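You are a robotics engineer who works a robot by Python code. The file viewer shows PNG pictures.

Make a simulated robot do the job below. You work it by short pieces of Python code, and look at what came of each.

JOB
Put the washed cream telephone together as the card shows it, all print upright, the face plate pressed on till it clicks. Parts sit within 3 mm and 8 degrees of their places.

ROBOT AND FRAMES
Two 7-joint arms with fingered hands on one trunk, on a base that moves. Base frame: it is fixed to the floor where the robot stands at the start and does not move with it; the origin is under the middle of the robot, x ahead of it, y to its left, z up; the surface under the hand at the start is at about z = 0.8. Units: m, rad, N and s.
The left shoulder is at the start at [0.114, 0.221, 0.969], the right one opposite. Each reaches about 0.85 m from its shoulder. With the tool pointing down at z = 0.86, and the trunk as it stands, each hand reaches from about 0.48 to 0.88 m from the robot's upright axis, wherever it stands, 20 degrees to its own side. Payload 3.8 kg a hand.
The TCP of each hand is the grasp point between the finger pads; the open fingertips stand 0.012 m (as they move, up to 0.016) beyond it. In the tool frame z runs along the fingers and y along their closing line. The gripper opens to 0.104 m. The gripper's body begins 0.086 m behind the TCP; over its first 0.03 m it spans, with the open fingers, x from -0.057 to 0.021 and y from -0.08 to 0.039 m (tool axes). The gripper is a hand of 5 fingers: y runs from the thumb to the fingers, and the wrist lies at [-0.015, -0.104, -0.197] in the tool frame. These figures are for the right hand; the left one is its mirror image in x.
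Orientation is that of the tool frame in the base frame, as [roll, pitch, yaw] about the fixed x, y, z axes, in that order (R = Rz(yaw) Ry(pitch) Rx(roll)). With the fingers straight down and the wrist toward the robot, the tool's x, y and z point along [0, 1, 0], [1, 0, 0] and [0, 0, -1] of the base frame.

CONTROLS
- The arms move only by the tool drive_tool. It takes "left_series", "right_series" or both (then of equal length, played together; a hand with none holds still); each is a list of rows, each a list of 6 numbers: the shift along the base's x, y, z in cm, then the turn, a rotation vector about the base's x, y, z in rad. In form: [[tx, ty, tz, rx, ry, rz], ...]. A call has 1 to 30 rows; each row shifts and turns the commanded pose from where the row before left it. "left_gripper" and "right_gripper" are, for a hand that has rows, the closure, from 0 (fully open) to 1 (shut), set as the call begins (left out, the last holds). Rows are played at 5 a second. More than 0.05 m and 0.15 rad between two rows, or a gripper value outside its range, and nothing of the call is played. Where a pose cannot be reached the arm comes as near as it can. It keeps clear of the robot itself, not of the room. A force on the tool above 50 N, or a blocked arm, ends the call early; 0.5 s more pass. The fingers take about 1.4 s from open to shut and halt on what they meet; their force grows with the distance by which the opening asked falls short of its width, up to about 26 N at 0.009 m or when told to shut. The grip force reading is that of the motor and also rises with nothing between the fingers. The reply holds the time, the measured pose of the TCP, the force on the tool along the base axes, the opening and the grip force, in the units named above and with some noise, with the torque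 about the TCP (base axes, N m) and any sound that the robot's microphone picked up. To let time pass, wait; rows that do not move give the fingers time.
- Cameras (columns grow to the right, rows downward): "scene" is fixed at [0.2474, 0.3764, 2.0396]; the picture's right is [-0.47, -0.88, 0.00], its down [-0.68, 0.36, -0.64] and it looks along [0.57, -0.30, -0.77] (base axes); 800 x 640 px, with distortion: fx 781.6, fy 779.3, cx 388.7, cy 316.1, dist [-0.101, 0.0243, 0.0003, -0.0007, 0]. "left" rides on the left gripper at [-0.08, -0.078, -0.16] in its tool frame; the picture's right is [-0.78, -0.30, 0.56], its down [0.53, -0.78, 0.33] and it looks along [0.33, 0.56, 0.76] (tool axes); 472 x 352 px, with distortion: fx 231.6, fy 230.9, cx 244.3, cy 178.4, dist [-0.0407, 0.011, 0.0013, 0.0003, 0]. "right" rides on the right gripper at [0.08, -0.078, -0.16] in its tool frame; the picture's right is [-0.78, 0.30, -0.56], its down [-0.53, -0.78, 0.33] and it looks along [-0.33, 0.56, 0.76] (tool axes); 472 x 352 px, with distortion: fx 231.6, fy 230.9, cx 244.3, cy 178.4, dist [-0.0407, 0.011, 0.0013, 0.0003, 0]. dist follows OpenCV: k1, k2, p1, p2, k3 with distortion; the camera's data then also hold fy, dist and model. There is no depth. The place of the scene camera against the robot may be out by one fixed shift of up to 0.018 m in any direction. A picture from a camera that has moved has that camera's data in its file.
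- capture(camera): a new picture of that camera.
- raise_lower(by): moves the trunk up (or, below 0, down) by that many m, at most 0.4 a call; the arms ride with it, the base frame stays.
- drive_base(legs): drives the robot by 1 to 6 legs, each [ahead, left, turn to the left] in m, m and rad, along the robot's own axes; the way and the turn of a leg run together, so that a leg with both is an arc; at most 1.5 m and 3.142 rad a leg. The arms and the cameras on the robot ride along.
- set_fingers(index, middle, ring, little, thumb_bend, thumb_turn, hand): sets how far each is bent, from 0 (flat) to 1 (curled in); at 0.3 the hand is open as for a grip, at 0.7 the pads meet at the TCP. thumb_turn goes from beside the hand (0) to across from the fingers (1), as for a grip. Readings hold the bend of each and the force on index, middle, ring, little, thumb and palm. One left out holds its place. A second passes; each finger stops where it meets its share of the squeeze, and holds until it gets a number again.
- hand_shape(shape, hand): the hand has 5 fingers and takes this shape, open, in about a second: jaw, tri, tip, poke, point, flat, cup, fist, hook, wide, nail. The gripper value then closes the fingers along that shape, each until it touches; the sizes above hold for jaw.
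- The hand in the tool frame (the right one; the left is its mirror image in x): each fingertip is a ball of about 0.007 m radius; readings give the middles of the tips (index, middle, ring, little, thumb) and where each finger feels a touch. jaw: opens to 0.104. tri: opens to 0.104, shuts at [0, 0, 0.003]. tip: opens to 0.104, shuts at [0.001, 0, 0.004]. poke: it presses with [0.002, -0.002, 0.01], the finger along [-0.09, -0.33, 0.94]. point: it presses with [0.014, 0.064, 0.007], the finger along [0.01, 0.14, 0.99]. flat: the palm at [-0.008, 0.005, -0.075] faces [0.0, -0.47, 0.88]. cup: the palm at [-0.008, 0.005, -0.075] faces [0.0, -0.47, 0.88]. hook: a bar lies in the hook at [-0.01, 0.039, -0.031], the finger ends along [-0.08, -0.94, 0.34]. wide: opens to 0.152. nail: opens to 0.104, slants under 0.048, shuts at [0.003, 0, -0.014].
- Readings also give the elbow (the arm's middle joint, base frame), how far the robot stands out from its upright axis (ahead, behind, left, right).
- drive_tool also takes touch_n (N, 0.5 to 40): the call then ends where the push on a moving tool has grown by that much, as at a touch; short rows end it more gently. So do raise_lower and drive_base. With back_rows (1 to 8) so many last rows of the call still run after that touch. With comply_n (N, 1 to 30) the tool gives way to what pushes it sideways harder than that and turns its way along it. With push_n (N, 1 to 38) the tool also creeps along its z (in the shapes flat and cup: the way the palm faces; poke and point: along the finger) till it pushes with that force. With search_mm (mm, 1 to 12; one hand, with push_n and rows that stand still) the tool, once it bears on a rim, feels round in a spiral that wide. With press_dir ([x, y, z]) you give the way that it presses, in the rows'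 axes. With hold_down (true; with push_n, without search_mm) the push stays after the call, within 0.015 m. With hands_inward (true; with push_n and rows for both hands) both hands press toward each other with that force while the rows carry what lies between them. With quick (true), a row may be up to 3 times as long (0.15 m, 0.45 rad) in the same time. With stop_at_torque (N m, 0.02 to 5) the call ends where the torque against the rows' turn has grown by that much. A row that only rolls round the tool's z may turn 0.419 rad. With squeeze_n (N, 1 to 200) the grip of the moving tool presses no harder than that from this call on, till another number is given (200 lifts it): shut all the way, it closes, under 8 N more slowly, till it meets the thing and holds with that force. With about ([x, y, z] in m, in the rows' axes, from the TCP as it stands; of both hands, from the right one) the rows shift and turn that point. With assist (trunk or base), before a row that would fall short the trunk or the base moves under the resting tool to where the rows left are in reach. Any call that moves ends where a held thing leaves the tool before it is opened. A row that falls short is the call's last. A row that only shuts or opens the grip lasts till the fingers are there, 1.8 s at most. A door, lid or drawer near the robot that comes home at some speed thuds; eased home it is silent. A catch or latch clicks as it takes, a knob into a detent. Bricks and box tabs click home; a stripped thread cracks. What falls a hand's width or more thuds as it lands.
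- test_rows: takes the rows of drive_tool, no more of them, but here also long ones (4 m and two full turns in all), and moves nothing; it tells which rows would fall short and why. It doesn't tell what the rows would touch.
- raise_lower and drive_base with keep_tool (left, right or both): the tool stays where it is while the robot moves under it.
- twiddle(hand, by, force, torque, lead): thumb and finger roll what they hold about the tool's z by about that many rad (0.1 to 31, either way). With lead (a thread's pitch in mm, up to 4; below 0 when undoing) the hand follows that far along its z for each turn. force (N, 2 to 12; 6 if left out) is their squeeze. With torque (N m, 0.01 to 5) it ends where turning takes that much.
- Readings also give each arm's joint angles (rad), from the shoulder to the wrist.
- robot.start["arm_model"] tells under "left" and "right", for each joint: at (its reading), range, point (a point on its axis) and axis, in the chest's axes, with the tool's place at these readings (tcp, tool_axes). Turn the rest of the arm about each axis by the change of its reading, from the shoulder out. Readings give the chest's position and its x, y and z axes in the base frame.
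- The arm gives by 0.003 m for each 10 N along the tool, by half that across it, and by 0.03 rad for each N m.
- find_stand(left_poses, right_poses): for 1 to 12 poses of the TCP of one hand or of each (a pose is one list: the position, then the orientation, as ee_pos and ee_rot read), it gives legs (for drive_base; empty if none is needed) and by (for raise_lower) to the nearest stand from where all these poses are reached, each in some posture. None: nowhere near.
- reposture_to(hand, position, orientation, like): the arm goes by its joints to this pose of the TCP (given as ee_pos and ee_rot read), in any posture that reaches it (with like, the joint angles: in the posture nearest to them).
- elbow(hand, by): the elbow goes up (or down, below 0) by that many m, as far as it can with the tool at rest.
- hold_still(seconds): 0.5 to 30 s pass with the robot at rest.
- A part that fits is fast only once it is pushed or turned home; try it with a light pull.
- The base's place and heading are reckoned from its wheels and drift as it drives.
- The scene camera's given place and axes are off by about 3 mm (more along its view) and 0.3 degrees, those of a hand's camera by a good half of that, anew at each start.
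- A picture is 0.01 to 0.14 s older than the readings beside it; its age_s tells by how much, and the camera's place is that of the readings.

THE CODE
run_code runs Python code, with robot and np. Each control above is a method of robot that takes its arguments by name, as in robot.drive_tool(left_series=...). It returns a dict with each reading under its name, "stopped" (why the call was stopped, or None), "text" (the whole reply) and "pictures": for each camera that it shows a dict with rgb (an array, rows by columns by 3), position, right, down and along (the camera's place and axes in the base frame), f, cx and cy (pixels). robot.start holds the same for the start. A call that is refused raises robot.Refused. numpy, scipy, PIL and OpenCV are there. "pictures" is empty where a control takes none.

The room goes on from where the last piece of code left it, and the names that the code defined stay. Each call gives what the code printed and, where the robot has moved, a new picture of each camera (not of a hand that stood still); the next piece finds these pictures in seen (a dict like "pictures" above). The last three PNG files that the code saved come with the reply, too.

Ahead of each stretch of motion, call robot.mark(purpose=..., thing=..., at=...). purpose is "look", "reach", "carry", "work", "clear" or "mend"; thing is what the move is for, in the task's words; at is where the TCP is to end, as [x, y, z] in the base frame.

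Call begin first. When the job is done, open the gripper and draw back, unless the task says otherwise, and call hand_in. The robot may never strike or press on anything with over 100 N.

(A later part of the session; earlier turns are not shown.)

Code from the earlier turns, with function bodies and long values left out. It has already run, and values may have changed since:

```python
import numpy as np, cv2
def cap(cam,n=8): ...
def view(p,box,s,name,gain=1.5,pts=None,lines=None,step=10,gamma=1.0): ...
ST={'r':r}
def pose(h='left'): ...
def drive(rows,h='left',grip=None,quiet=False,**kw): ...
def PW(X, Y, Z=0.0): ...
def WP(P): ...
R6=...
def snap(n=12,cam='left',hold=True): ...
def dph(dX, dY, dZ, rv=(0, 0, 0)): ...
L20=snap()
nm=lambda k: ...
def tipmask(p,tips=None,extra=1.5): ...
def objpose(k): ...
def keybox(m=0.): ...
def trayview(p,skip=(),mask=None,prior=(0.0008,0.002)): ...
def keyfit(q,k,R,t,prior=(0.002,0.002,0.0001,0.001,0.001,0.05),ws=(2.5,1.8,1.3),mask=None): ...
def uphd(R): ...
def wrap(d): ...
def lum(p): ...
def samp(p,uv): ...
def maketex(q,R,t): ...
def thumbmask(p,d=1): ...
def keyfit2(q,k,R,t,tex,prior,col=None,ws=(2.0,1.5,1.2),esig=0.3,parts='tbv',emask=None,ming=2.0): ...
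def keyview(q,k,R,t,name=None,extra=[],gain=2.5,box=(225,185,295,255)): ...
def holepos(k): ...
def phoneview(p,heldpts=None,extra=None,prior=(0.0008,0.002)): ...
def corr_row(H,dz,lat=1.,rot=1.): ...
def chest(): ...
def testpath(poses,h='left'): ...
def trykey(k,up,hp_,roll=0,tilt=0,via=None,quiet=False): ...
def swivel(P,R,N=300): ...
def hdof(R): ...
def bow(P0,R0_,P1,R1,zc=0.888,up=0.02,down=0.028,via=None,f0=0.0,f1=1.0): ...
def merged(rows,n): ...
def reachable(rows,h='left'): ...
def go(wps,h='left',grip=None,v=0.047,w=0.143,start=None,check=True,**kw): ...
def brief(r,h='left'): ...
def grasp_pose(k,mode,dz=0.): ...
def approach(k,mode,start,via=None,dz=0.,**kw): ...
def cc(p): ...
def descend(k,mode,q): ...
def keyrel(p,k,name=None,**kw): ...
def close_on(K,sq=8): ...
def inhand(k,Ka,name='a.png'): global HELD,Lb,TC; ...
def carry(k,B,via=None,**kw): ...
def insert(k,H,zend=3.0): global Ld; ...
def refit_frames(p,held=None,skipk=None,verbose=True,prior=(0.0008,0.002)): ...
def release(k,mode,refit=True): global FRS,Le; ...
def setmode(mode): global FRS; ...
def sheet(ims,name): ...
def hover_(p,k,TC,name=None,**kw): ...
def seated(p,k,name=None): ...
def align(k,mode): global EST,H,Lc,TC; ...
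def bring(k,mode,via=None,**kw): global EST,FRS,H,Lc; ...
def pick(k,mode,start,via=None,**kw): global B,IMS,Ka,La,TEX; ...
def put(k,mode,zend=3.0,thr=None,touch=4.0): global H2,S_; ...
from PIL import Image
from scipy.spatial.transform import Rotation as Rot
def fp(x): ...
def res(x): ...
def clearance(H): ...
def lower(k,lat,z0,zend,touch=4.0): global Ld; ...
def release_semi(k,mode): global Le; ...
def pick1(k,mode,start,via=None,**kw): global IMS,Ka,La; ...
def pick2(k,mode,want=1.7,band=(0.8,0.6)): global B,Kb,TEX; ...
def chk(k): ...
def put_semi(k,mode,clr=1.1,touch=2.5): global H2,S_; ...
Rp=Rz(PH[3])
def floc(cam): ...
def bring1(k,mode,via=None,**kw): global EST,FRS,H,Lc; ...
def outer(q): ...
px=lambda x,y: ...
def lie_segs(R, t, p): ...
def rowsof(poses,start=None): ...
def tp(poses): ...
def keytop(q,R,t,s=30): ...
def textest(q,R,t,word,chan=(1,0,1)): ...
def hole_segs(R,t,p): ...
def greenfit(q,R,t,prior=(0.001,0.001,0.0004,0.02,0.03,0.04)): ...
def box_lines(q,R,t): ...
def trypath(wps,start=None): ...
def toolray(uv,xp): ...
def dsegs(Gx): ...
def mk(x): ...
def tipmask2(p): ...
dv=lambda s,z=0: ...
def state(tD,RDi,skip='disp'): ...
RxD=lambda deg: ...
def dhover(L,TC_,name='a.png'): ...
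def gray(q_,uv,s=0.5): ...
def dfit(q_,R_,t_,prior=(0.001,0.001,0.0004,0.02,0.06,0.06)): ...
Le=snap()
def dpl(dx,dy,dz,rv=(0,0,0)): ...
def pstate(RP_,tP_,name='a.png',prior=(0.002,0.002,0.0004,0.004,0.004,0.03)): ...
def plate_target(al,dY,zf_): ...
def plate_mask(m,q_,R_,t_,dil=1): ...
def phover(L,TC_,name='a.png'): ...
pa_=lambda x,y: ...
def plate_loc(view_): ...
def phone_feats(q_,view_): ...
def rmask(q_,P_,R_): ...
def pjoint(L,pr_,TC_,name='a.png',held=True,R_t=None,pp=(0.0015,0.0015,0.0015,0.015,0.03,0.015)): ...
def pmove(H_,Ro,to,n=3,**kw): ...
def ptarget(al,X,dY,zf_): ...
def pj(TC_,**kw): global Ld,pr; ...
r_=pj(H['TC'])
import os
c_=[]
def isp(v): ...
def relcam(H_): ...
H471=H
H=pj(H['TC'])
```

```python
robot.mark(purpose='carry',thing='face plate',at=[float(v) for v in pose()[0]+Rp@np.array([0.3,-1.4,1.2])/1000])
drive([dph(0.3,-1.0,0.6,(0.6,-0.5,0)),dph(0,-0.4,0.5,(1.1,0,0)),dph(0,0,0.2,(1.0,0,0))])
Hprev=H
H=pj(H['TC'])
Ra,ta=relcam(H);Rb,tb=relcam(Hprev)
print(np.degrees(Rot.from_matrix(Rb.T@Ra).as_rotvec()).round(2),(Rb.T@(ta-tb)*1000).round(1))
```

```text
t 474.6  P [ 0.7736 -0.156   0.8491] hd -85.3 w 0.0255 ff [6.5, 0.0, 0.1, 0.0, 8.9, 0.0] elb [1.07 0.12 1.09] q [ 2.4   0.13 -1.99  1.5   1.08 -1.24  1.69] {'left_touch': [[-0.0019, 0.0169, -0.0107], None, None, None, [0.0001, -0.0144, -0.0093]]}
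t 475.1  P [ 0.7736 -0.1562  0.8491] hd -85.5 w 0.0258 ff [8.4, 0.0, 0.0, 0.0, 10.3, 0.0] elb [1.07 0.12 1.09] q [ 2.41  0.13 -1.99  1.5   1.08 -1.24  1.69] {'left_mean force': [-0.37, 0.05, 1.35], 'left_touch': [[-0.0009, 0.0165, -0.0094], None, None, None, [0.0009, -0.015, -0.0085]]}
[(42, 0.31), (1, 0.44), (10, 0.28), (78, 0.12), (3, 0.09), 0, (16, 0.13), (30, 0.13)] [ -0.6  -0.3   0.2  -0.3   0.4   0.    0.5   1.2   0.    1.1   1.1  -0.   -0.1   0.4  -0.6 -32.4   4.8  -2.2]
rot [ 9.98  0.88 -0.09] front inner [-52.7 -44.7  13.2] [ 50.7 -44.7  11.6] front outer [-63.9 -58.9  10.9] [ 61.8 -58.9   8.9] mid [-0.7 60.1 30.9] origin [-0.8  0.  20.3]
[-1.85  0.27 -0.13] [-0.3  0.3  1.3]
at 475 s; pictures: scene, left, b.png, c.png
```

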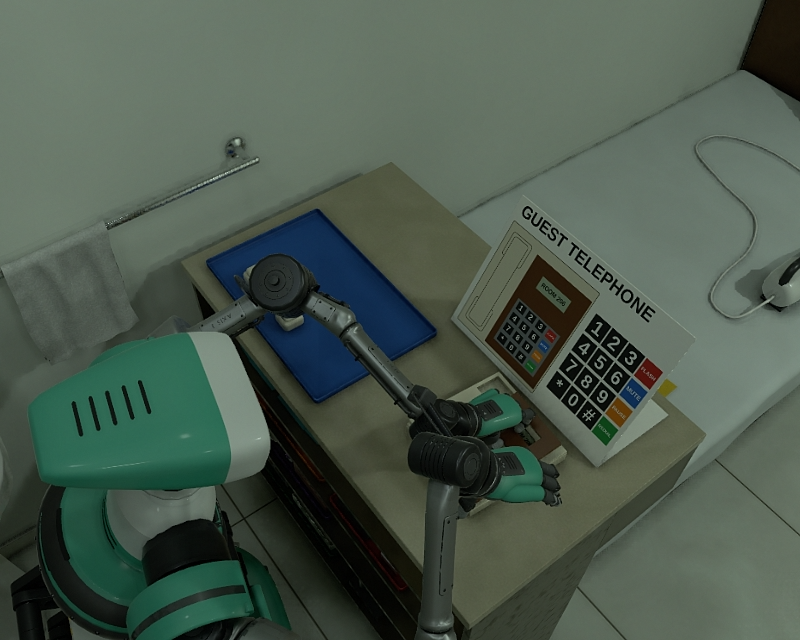

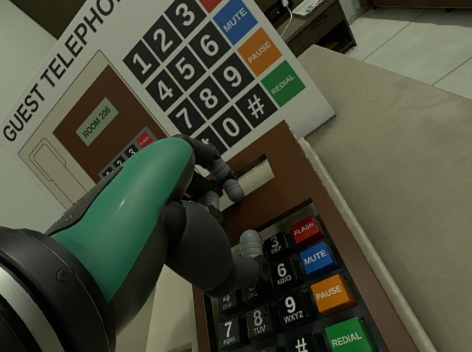

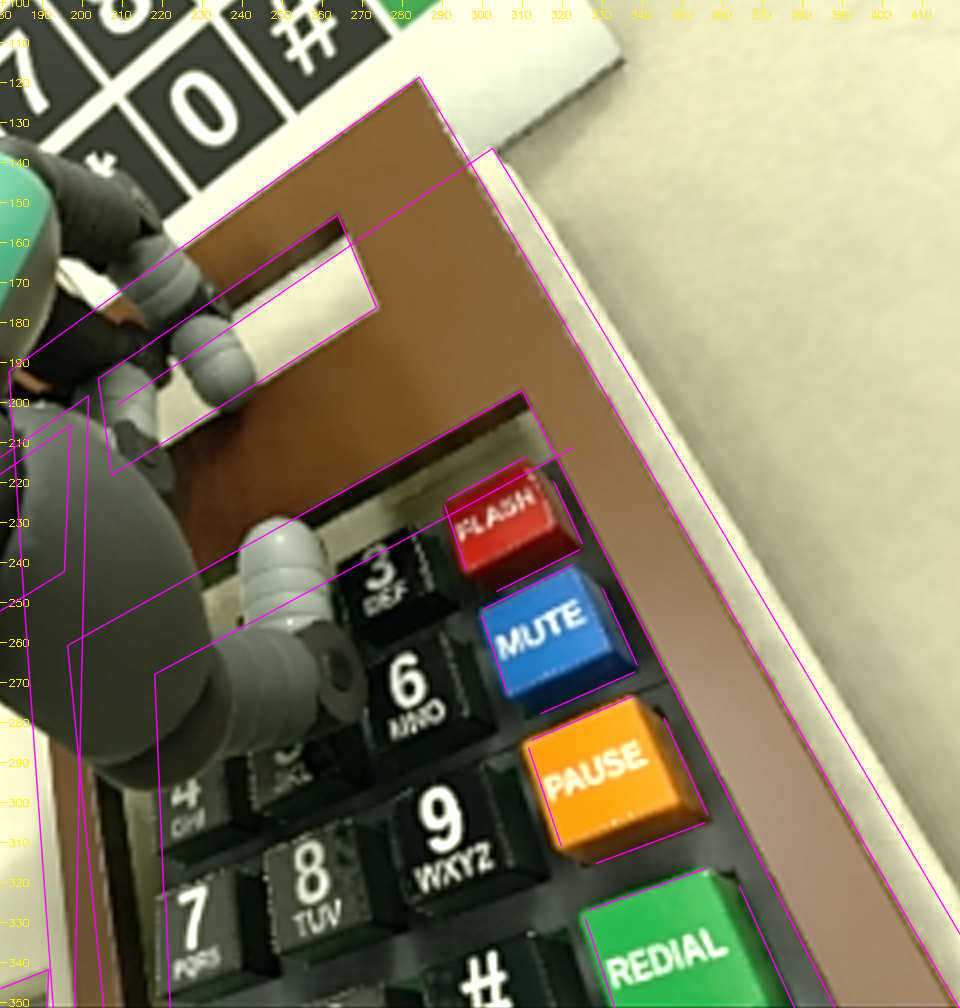

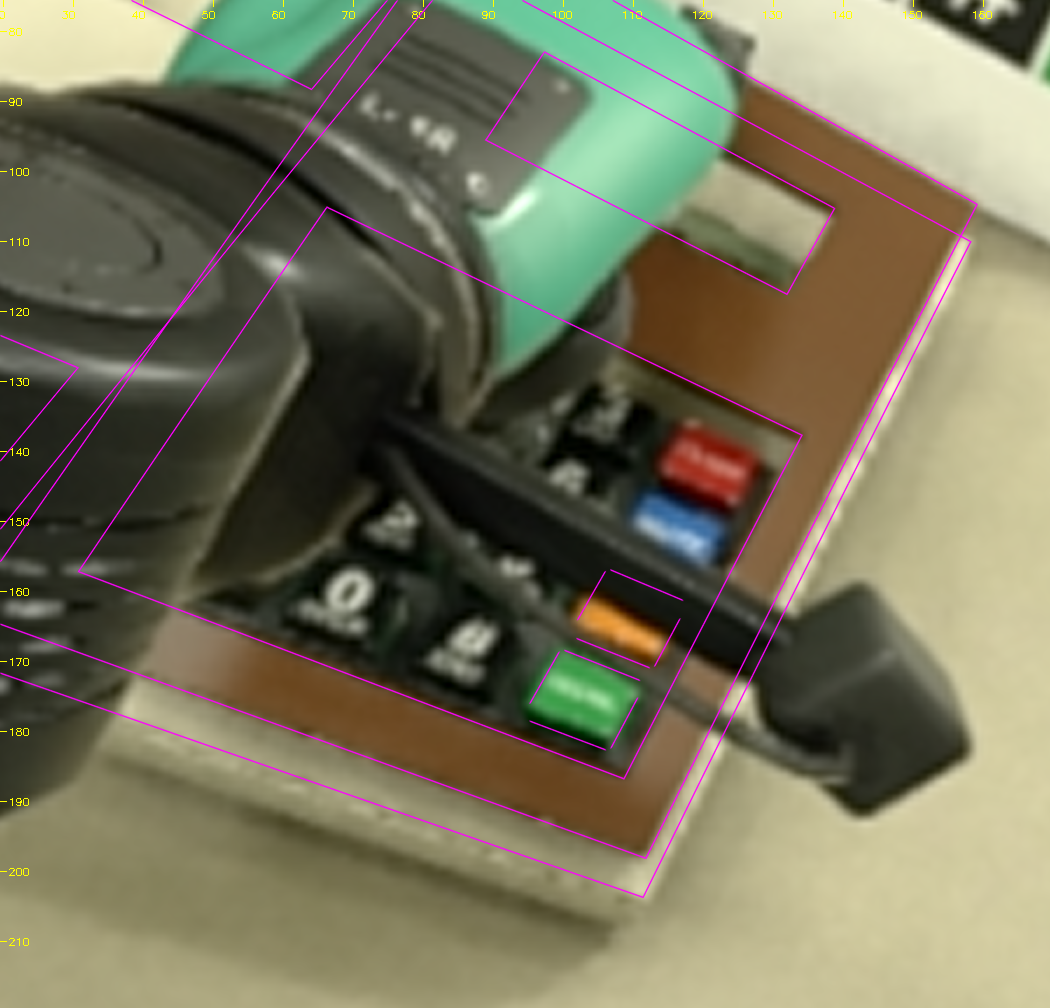

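```python
r=robot.capture(camera='left')
print([k for k in r if k!='pictures'])
def ft(n=20):
    F=[];T=[]
    for i in range(n):
        r=robot.capture(camera='left')
        kf=[k for k in r if k.startswith('left') and 'force' in k and 'finger' not in k and 'grip' not in k and 'mean' not in k][0]
        kt=[k for k in r if k.startswith('left') and 'torque' in k][0]
        F.append(r[kf]);T.append(r[kt])
    F=np.array(F)@Rp;T=np.array(T)@Rp
    print('F',F.mean(0).round(2),F.std(0).round(2),'T',T.mean(0).round(3),T.std(0).round(3),'t',r['time']);return F.mean(0),T.mean(0)
try: ft(15)
except Exception as e: print('err',e)
print(WP(pose()[0]))
```

```text
['stopped', 'text', 'taken']
err list index out of range
[-3.6234 63.9178 22.8058]
at 475 s; pictures: none, as the robot has not moved
```

```python
print([k for k in ST['r'] if k.startswith('left')])
def ft(n=6):
    F=[];T=[]
    for i in range(n):
        r=robot.hold_still(seconds=0.5);ST['r']=r
        kt=[k for k in r if k.startswith('left') and 'torque' in k][0]
        F.append(r['left_mean force']);T.append(r[kt])
    F=np.array(F)@Rp;T=np.array(T)@Rp
    print('F',F.mean(0).round(2),F.std(0).round(2),'T',T.mean(0).round(3),T.std(0).round(3),'t',r['time']);return F.mean(0),T.mean(0)
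print({k:ST['r'][k] for k in ST['r'] if 'torque' in k or 'force' in k})
ft(4)
```

```text
['left_ee_pos', 'left_ee_rot', 'left_wrist_force', 'left_mean force', 'left_ft_torque', 'left_gripper_width', 'left_grip_force', 'left_shape', 'left_bend', 'left_finger forces', 'left_fingertips', 'left_touch', 'left_joint angles', 'left_elbow']
{'left_wrist_force': [-0.2, 0.2, 0.8], 'left_mean force': [-0.37, 0.05, 1.35], 'left_ft_torque': [0.08, -0.03, -0.01], 'left_grip_force': 8.1, 'left_finger forces': [8.4, 0.0, 0.0, 0.0, 10.3, 0.0], 'right_wrist_force': [0.6, 0.4, -0.9], 'right_mean force': [0.03, 0.17, -0.48], 'right_ft_torque': [-0.01, -0.02, -0.03], 'right_grip_force': 0.1, 'right_finger forces': [0.0, 0.0, 0.0, 0.1, 0.1, 0.0]}
F [-0.02 -0.04  1.04] [0.27 0.16 0.13] T [-0.102 -0.02  -0.01 ] [0.013 0.011 0.021] t 477.2
at 477 s; pictures: scene
```

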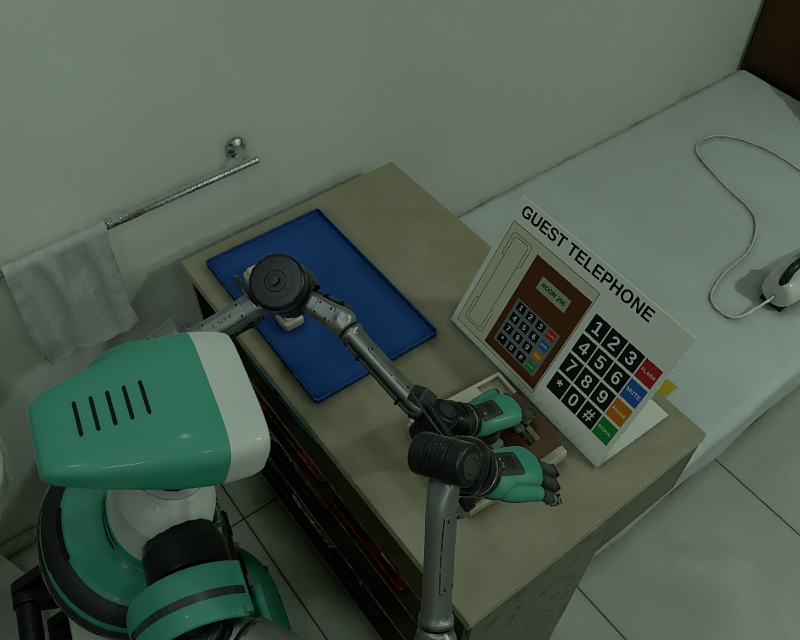

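```python
robot.mark(purpose='carry',thing='face plate',at=[float(v) for v in pose()[0]+Rp@np.array([1.2,0,0])/1000])
drive([dph(0.6,0,0,(-0.6,0,0.1)),dph(0.6,0,0,(-0.4,0,0.1))])
Hprev=H
H=pj(H['TC'])
Ra,ta=relcam(H);Rb,tb=relcam(Hprev)
print(np.degrees(Rot.from_matrix(Rb.T@Ra).as_rotvec()).round(2),(Rb.T@(ta-tb)*1000).round(1), np.array(ST['r']['left_ft_torque'])@Rp)
```

```text
t 477.8  P [ 0.7728 -0.1555  0.8502] hd -85.4 w 0.0259 ff [8.5, 0.0, 0.1, 0.0, 9.2, 0.0] elb [1.08 0.11 1.08] q [ 2.4   0.13 -1.98  1.48  1.1  -1.24  1.67] {'left_touch': [[-0.0012, 0.0165, -0.0104], None, None, None, [0.0006, -0.0153, -0.0089]]}
t 478.3  P [ 0.7728 -0.1554  0.8502] hd -85.4 w 0.0259 ff [8.2, 0.0, 0.0, 0.1, 9.1, 0.0] elb [1.08 0.11 1.08] q [ 2.4   0.13 -1.98  1.48  1.1  -1.24  1.67] {'left_mean force': [-0.05, -0.21, -0.09], 'left_touch': [[0.0005, 0.0161, -0.01], None, None, None, [0.001, -0.0158, -0.0086]]}
[(41, 0.32), (2, 0.35), (4, 0.19), (77, 0.12), (5, 0.17), 0, (16, 0.14), (31, 0.19)] [ 0.2 -0.2  0.4 -0.6  0.   0.8  0.7  1.2  0.1  1.7  1.5 -0.8 -0.1 -0.5  0.2 10.4 -4.2 -6.9]
rot [ 9.24  0.54 -0.54] front inner [-52.5 -45.1  14. ] [ 50.9 -46.   12.9] front outer [-63.8 -59.3  11.8] [ 61.9 -60.4  10.5] mid [ 0.3 59.5 30.5] origin [-0.3 -0.7 20.7]
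[ 0.6  -0.24 -0.39] [-0.5 -0.5 -0.4] [-0.0713 -0.0145 -0.01  ]
at 478 s; pictures: scene, b.png, c.png
```

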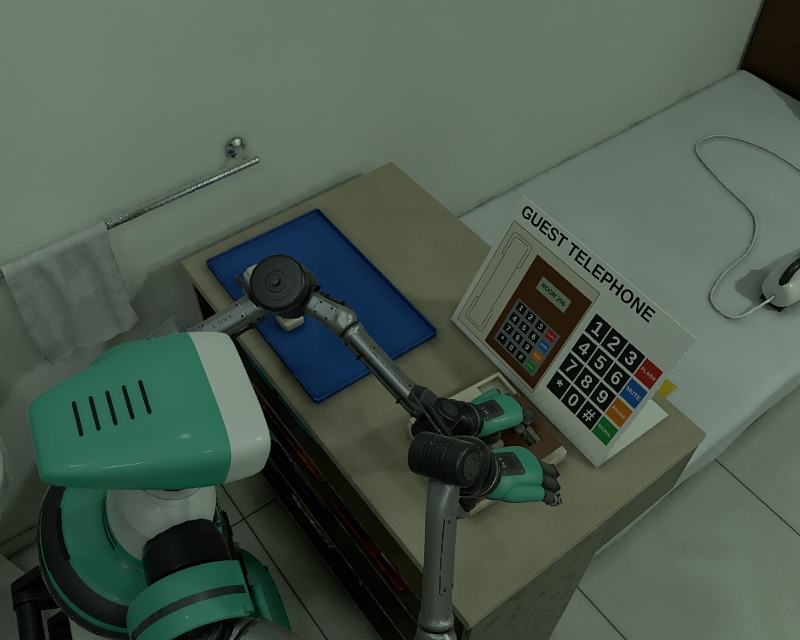

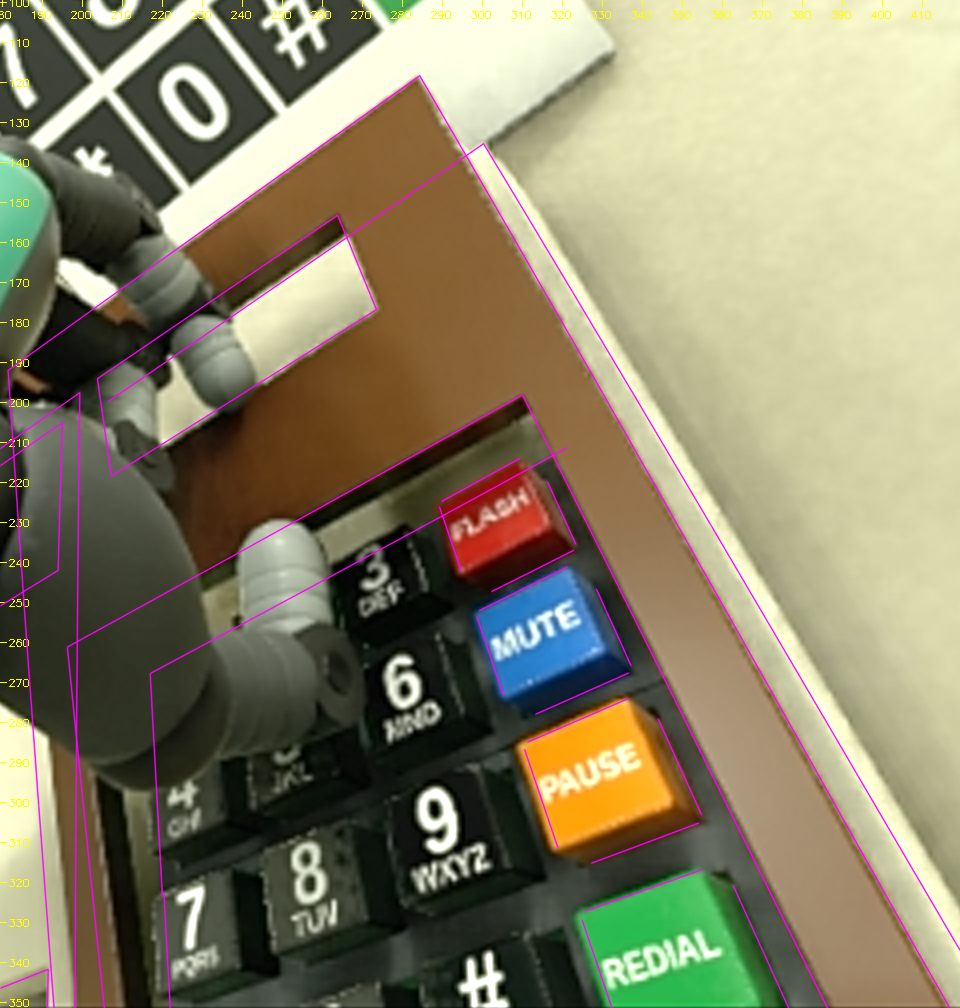

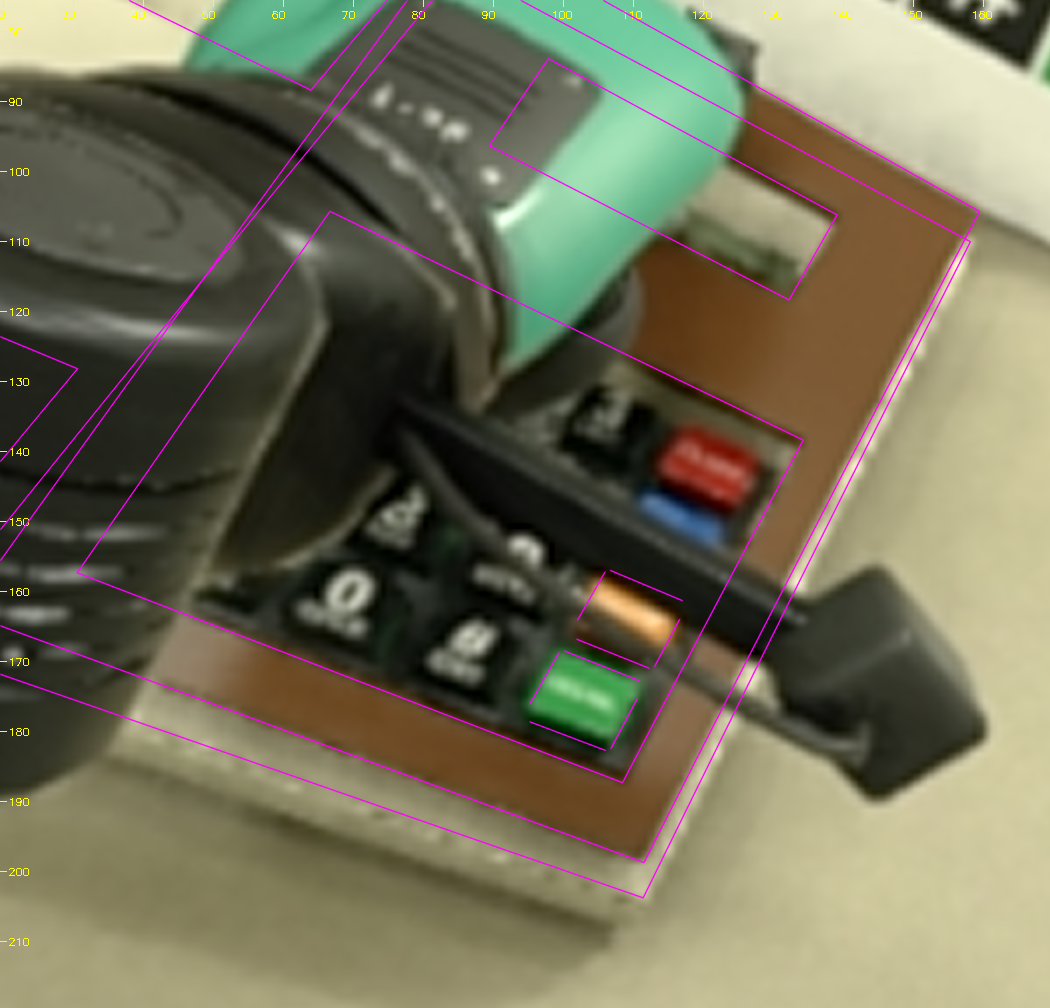

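```python
robot.mark(purpose='clear',thing='face plate',at=[float(v) for v in pose()[0]+np.array([0,0,0.028])])
r=drive([dph(0,0,0.3),dph(0,0,0.3),dph(0,0,0.4),dph(0,0,3),dph(0,0,9,(-1.5,0,0)),dph(0,0,10,(-2.5,0,0)),dph(0,0,5,(-2,0,0))],grip=0.64)
print(r['text'][:1500])
Rflat=Rp.copy();tflat=PW(0.3,0.8,6.0)
print(H['t'],WP(H['t']))
Ld=snap();pr=cap('right',16)
view(Ld,(170,90,420,352),4,'b.png',1.8);view(pr,(10,70,180,220),7,'c.png',1.5)
```

```text
t 481.0  P [ 0.7721 -0.1571  0.8774] hd -85.4 w 0.0396 ff [0.0, 0.0, 0.0, 0.0, 0.0, 0.0] elb [1.07 0.12 1.09] q [ 2.4   0.13 -1.9   1.38  1.24 -1.27  1.5 ] 
time: 481.0
left_ee_pos: [0.7721, -0.1571, 0.8774]
left_ee_rot: [2.963, 0.001, 0.08]
left_wrist_force: [-0.1, -0.7, 0.8]
left_ft_torque: [-0.01, -0.01, -0.03]
left_gripper_width: 0.0396
left_grip_force: 0.1
left_shape: nail
left_bend: [0.66, 0.93, 0.96, 0.96, 0.44, 1.0]
left_finger forces: [0.0, 0.0, 0.0, 0.0, 0.0, 0.0]
left_fingertips: [[-0.0014, 0.026, -0.0135], [0.008, -0.0037, -0.0481], [0.0253, -0.0056, -0.0564], [0.0358, -0.0079, -0.0618], [-0.001, -0.0262, -0.0153]]
left_joint angles: [2.405, 0.129, -1.901, 1.384, 1.236, -1.269, 1.504]
left_elbow: [1.0748, 0.1165, 1.0881]
right_ee_pos: [0.5987, 0.0006, 1.0754]
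right_ee_rot: [-3.14, -0.002, -0.082]
right_wrist_force: [0.1, 0.3, -0.3]
right_ft_torque: [0.01, -0.03, -0.01]
right_gripper_width: 0.1035
right_grip_force: 0.0
right_shape: jaw
right_bend: [0.3, 0.3, 0.3, 0.3, 0.3, 0.97]
right_finger forces: [0.0, 0.0, 0.1, 0.0, 0.0, 0.0]
right_fingertips: [[0.0061, 0.0581, 0.0035], [-0.0105, 0.059, 0.0041], [-0.028, 0.0593, -0.0003], [-0.0431, 0.0571, -0.0194], [-0.0003, -0.059, 0.002]]
right_joint angles: [2.107, 0.85, -0.789, 1.759, -1.833, 2.009, -2.416]
right_elbow: [0.4246, 0.2375, 1.0214]
left joints allow a turn about the tool's z of: [2.094, -1.047]
trunk travel left (down, up): [-0.073, 0.384]
robot x, y, heading: [0.8766, 0.5152, -1.66]
stands out: [0.74, 0.365, 0.345, 0.506]
chest position: [0.8681, 0.439, 0.9834]
chest axes: [[-0.0758, -0.9259, -0.3702], [0.9967, -0.0817, 0.0001], [-0.0303, -0.3689, 0.929]]
[ 0.7653 -0.092   0.847 ] [-0.3267 -0.7474 20.7319]
at 482 s; pictures: scene, left, b.png, c.png
```

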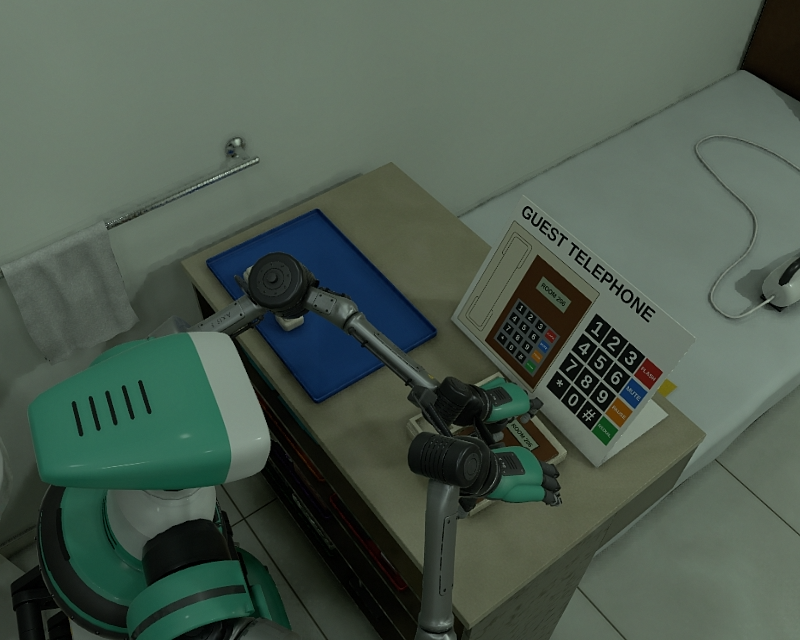

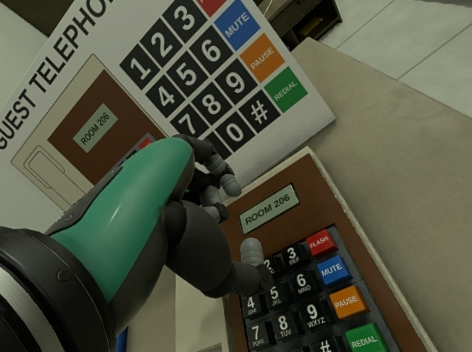

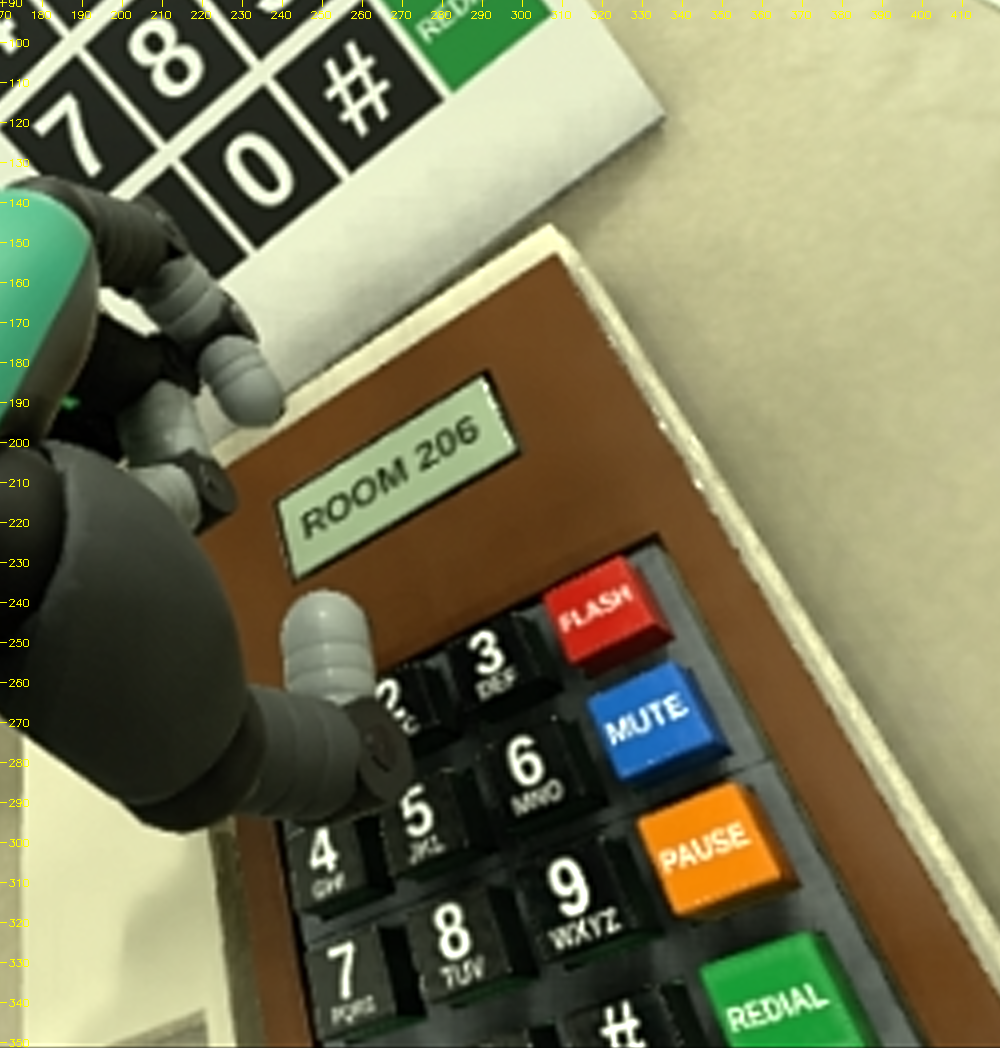

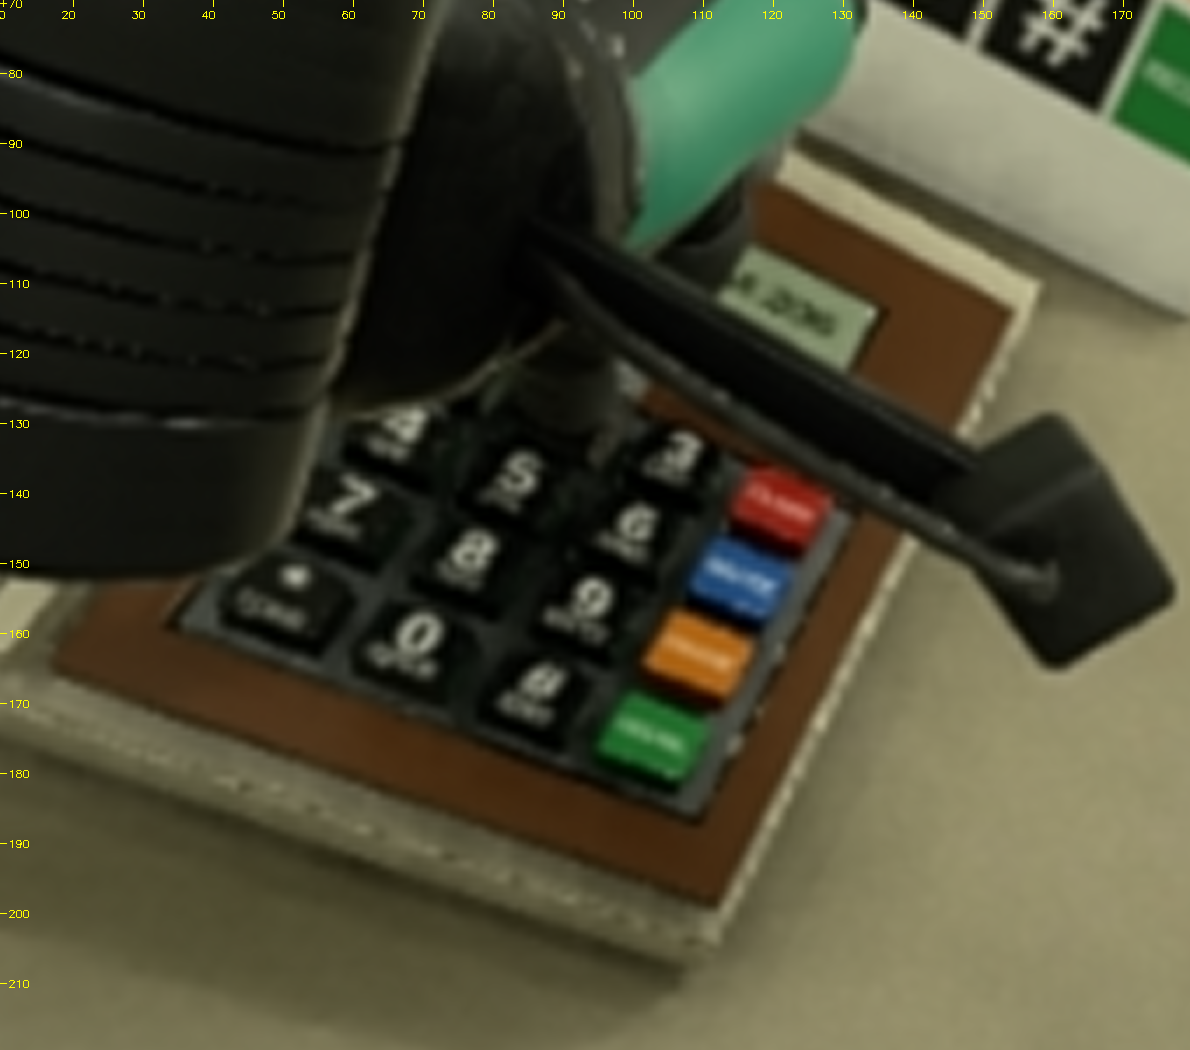

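```python
Hs=pjoint(Ld,pr,H['TC'],name='z.png',held=False,R_t=(Rp.copy(),PW(0.3,0.8,8.0)))
Hs=pjoint(Ld,pr,H['TC'],name='z.png',held=False,R_t=(Hs['R'],Hs['t']))
im=Image.open('z.png');im.crop((0,0,960,1008)).save('b.png');im.crop((960,0,2010,1008)).save('c.png')
print(WP(pose()[0]))
```

```text
[(28, 0.23), 0, (17, 0.19), (75, 0.19), (4, 0.1), 0, (9, 0.53), (36, 0.12)] [ 0.5 -0.7 -0.2 -0.1  0.5  0.3 -0.9 -1.1  3.3  2.6 -1.2 -0.4  0.4 -0.7 -0.3 -6.6 -6.3  2. ]
rot [-0.38 -0.36  0.11] front inner [-50.7 -45.4   8.1] [ 52.7 -45.2   8.8] front outer [-61.8 -59.9   8.1] [ 63.9 -59.7   8.9] mid [ 0.8 61.1  7.7] origin [0.9 0.1 8.1]
[(26, 0.21), 0, (16, 0.17), (75, 0.2), (4, 0.12), 0, (9, 0.51), (34, 0.11)] [ 0.5 -0.7 -0.2 -0.2  0.3  0.1 -0.9 -1.1  3.4  2.5 -1.3 -0.3  0.  -0.   0.1 -0.4 -0.8 -0.2]
rot [-0.4 -0.4  0.1] front inner [-50.7 -45.4   8.2] [ 52.7 -45.2   8.9] front outer [-61.8 -59.9   8.2] [ 63.9 -59.7   9.1] mid [ 0.8 61.1  7.8] origin [0.9 0.1 8.2]
[-2.0658 64.599  51.0058]
at 482 s; pictures: b.png, c.png
```

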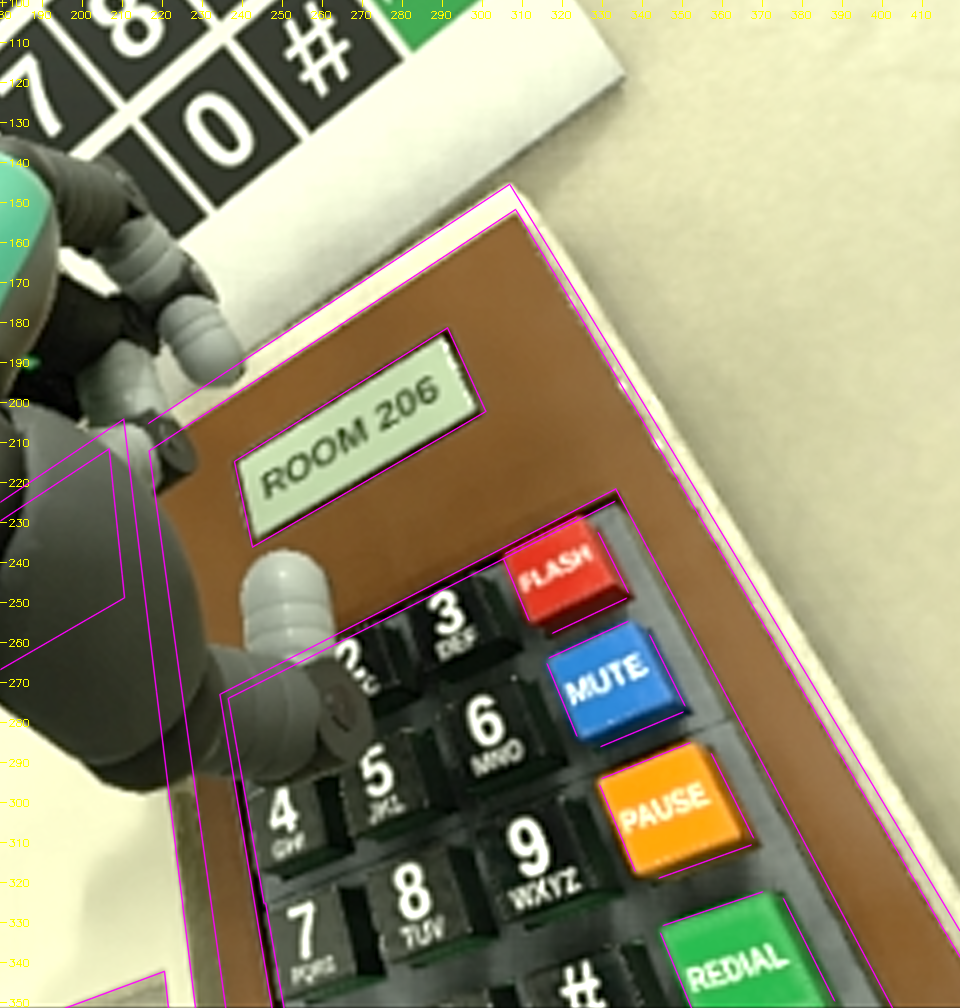

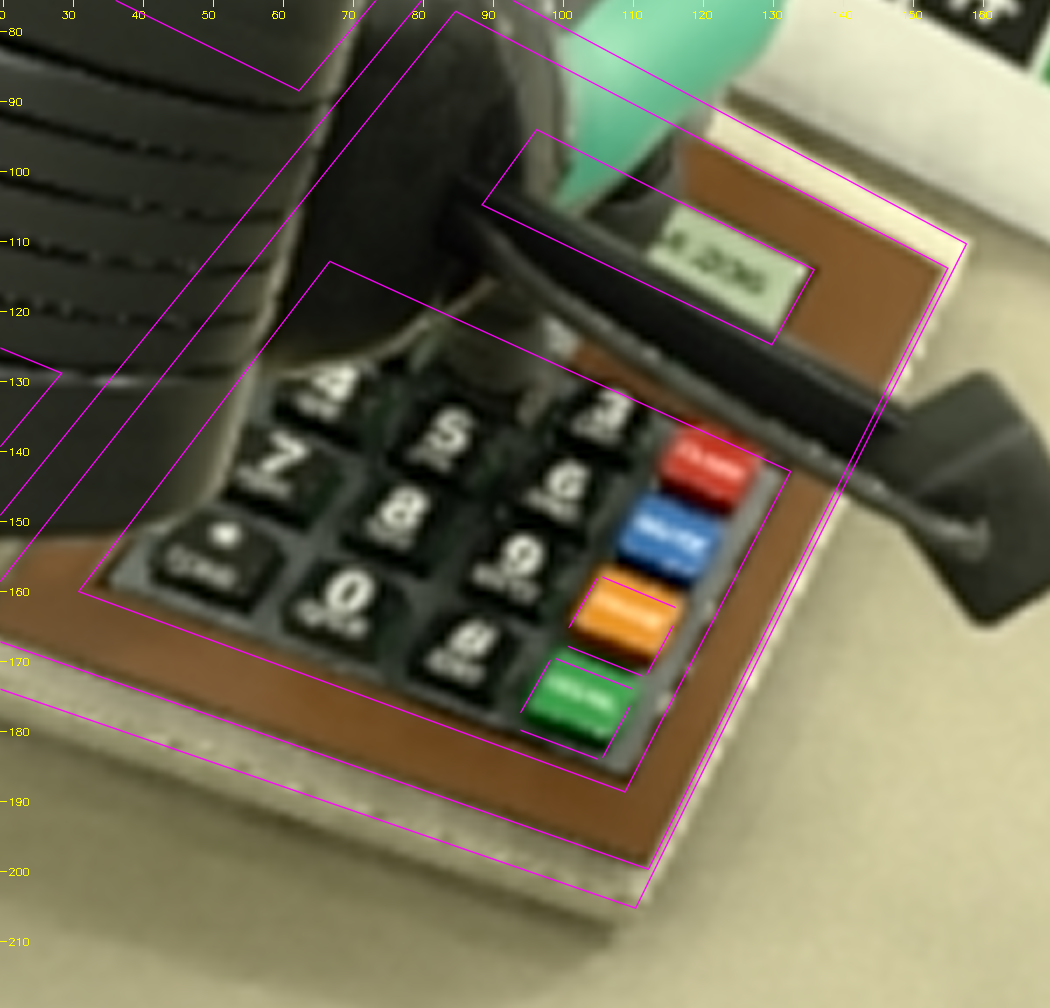

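```python
robot.mark(purpose='reach',thing='face plate',at=[float(v) for v in PW(0.5,59,28)])
r=robot.hand_shape(shape='poke',hand='left');ST['r']=r
print(r['left_fingertips'],r['left_bend'],r['stopped'])
P_,R_=pose()
tip=P_+R_@np.array(r['left_fingertips'][0]);tw=WP(tip);print('tip centre',tw)
for k in range(5): print(WP(P_+R_@np.array(r['left_fingertips'][k])).round(1))
d=np.array([0.5,58.5,15.5+7+4])-tw
rows=[dph(*(d*f)) for f in ([0.45,0.45,0.25],[0.4,0.4,0.45],[0.15,0.15,0.3])]
r=drive(rows)
P_,R_=pose();print('tip',WP(P_+R_@np.array(r['left_fingertips'][0])))
robot.mark(purpose='work',thing='face plate',at=[float(v) for v in P_-np.array([0,0,0.006])])
r=drive([[0]*6]*9,push_n=15,press_dir=[0,0,-1])
print(r['text'][:1800])
P_,R_=pose();print('tip',WP(P_+R_@np.array(r['left_fingertips'][0])))
```

```text
[[-0.0025, 0.0044, 0.0041], [0.0093, -0.003, -0.0445], [0.0254, -0.007, -0.0517], [0.0387, -0.0097, -0.0575], [-0.0113, 0.0003, -0.0395]] [0.68, 0.91, 0.92, 0.93, 1.0, 0.93] None
tip centre [ 0.0554 69.8904 48.2602]
[ 0.1 69.9 48.3]
[-11.9  54.   94.7]
[-28.1  48.7 101. ]
[-41.4  45.  106.2]
[ 8.7 58.2 90.5]
t 484.1  P [ 0.7728 -0.1444  0.855 ] hd -85.3 w 0.0 ff [0.1, 0.0, 0.1, 0.1, 0.1, 0.1] elb [1.08 0.11 1.08] q [ 2.39  0.14 -1.92  1.46  1.19 -1.27  1.58] 
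tip [-1.0341 53.8079 25.4694]
t 486.4  P [ 0.7726 -0.1451  0.85  ] hd -85.2 w 0.0 ff [13.2, 0.0, 0.0, 0.0, 0.1, 0.1] elb [1.08 0.11 1.08] q [ 2.37  0.14 -1.92  1.46  1.17 -1.27  1.59] {'left_mean force': [-0.08, -1.68, 12.42], 'left_touch': [[-0.0051, 0.0049, 0.0112], None, None, None, None], 'heard': 'snap'}
time: 486.4
left_ee_pos: [0.7726, -0.1451, 0.85]
left_ee_rot: [2.955, 0.007, 0.082]
left_wrist_force: [-0.5, -1.1, 13.5]
left_mean force: [-0.08, -1.68, 12.42]
left_ft_torque: [-0.17, 0.04, -0.01]
left_gripper_width: 0.0
left_grip_force: 0.1
left_shape: poke
left_bend: [0.7, 0.93, 0.95, 0.96, 1.0, 1.0]
left_finger forces: [13.2, 0.0, 0.0, 0.0, 0.1, 0.1]
left_fingertips: [[-0.0023, 0.0018, 0.0019], [0.0094, -0.0037, -0.047], [0.0258, -0.0073, -0.0555], [0.038, -0.0092, -0.062], [-0.0059, -0.0029, -0.0414]]
left_touch: [[-0.0051, 0.0049, 0.0112], -, -, -, -]
left_joint angles: [2.372, 0.143, -1.918, 1.459, 1.171, -1.267, 1.592]
left_elbow: [1.0771, 0.1146, 1.0794]
right_ee_pos: [0.5981, 0.0021, 1.0768]
right_ee_rot: [3.142, -0.002, -0.082]
right_wrist_force: [0.1, -0.2, -0.1]
right_mean force: [-0.17, -0.11, 0.0]
right_ft_torque: [0.0, 0.01, -0.04]
right_gripper_width: 0.1035
right_grip_force: 0.0
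right_shape: jaw
right_bend: [0.3, 0.3, 0.3, 0.3, 0.3, 0.97]
right_finger forces: [0.1, 0.1, 0.0, 0.0, 0.0, 0.0]
right_fingertips: [[0.0061, 0.0581, 0.0035], [-0.0105, 0.059, 0.0041], [-0.028, 0.0593, -0.0003], [-0.0431, 0.0571, -0.0194], [-0.0003, -0.059, 0.002]]
right_joint angles: [2.105, 0.85, -0.789, 1.759, -1.833, 2.007, -2.416]
right_elbow: [0.4246, 0.2375, 1.0214]
left joints allow a turn about the tool's z of: [2.269, -1.222]
trunk travel left (down, up): [-0.073, 0.384]
robot x, y, heading: [0.8766, 0.5152, -1.66]
stands out: [0.705, 0.365, 0.345, 0.506]
chest position: [0.8691, 0.4411, 0.9836]
chest axes: [[-0.0759, -0.9265, -0.3685], [0.9967, -0.0817, 0.0], [-0.0301, -0.3672, 0.9296]]
heard: snap
tip [-1.1862 54.9049 22.1889]
at 486 s; pictures: scene, left
```

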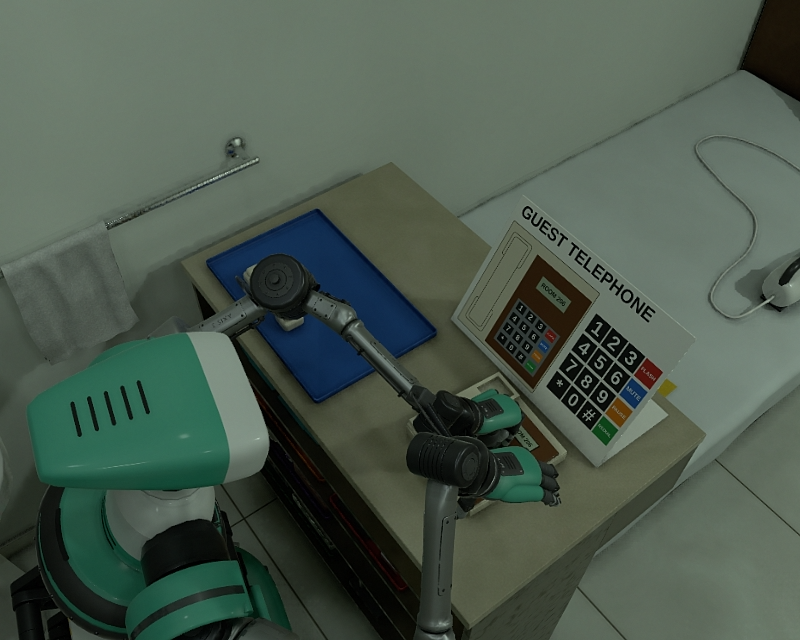

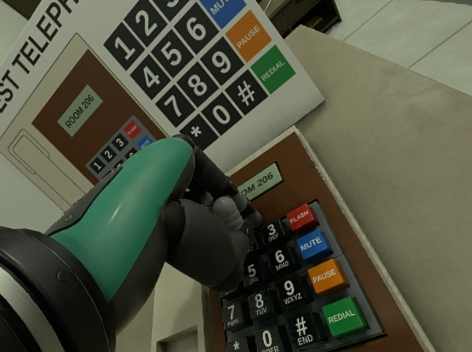

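```python
def stillpair():
    p=cap('left',12); r=ST['r']
    p['tips']=r['left_fingertips']; p['mask']=Ld['mask'].copy()
    return p,cap('right',16)
pl_,pr=stillpair()
view(pl_,(170,100,420,352),4,'b.png',1.8);view(pr,(10,70,180,220),7,'c.png',1.5)
print(Ld.keys())
```

```text
dict_keys(['position', 'right', 'down', 'along', 'f', 'cx', 'cy', 'fy', 'dist', 'model', 'age_s', 'rgb', 'sd', 'cam', 'set', 'tips', 'mask', 'tool'])
at 486 s; pictures: b.png, c.png
```

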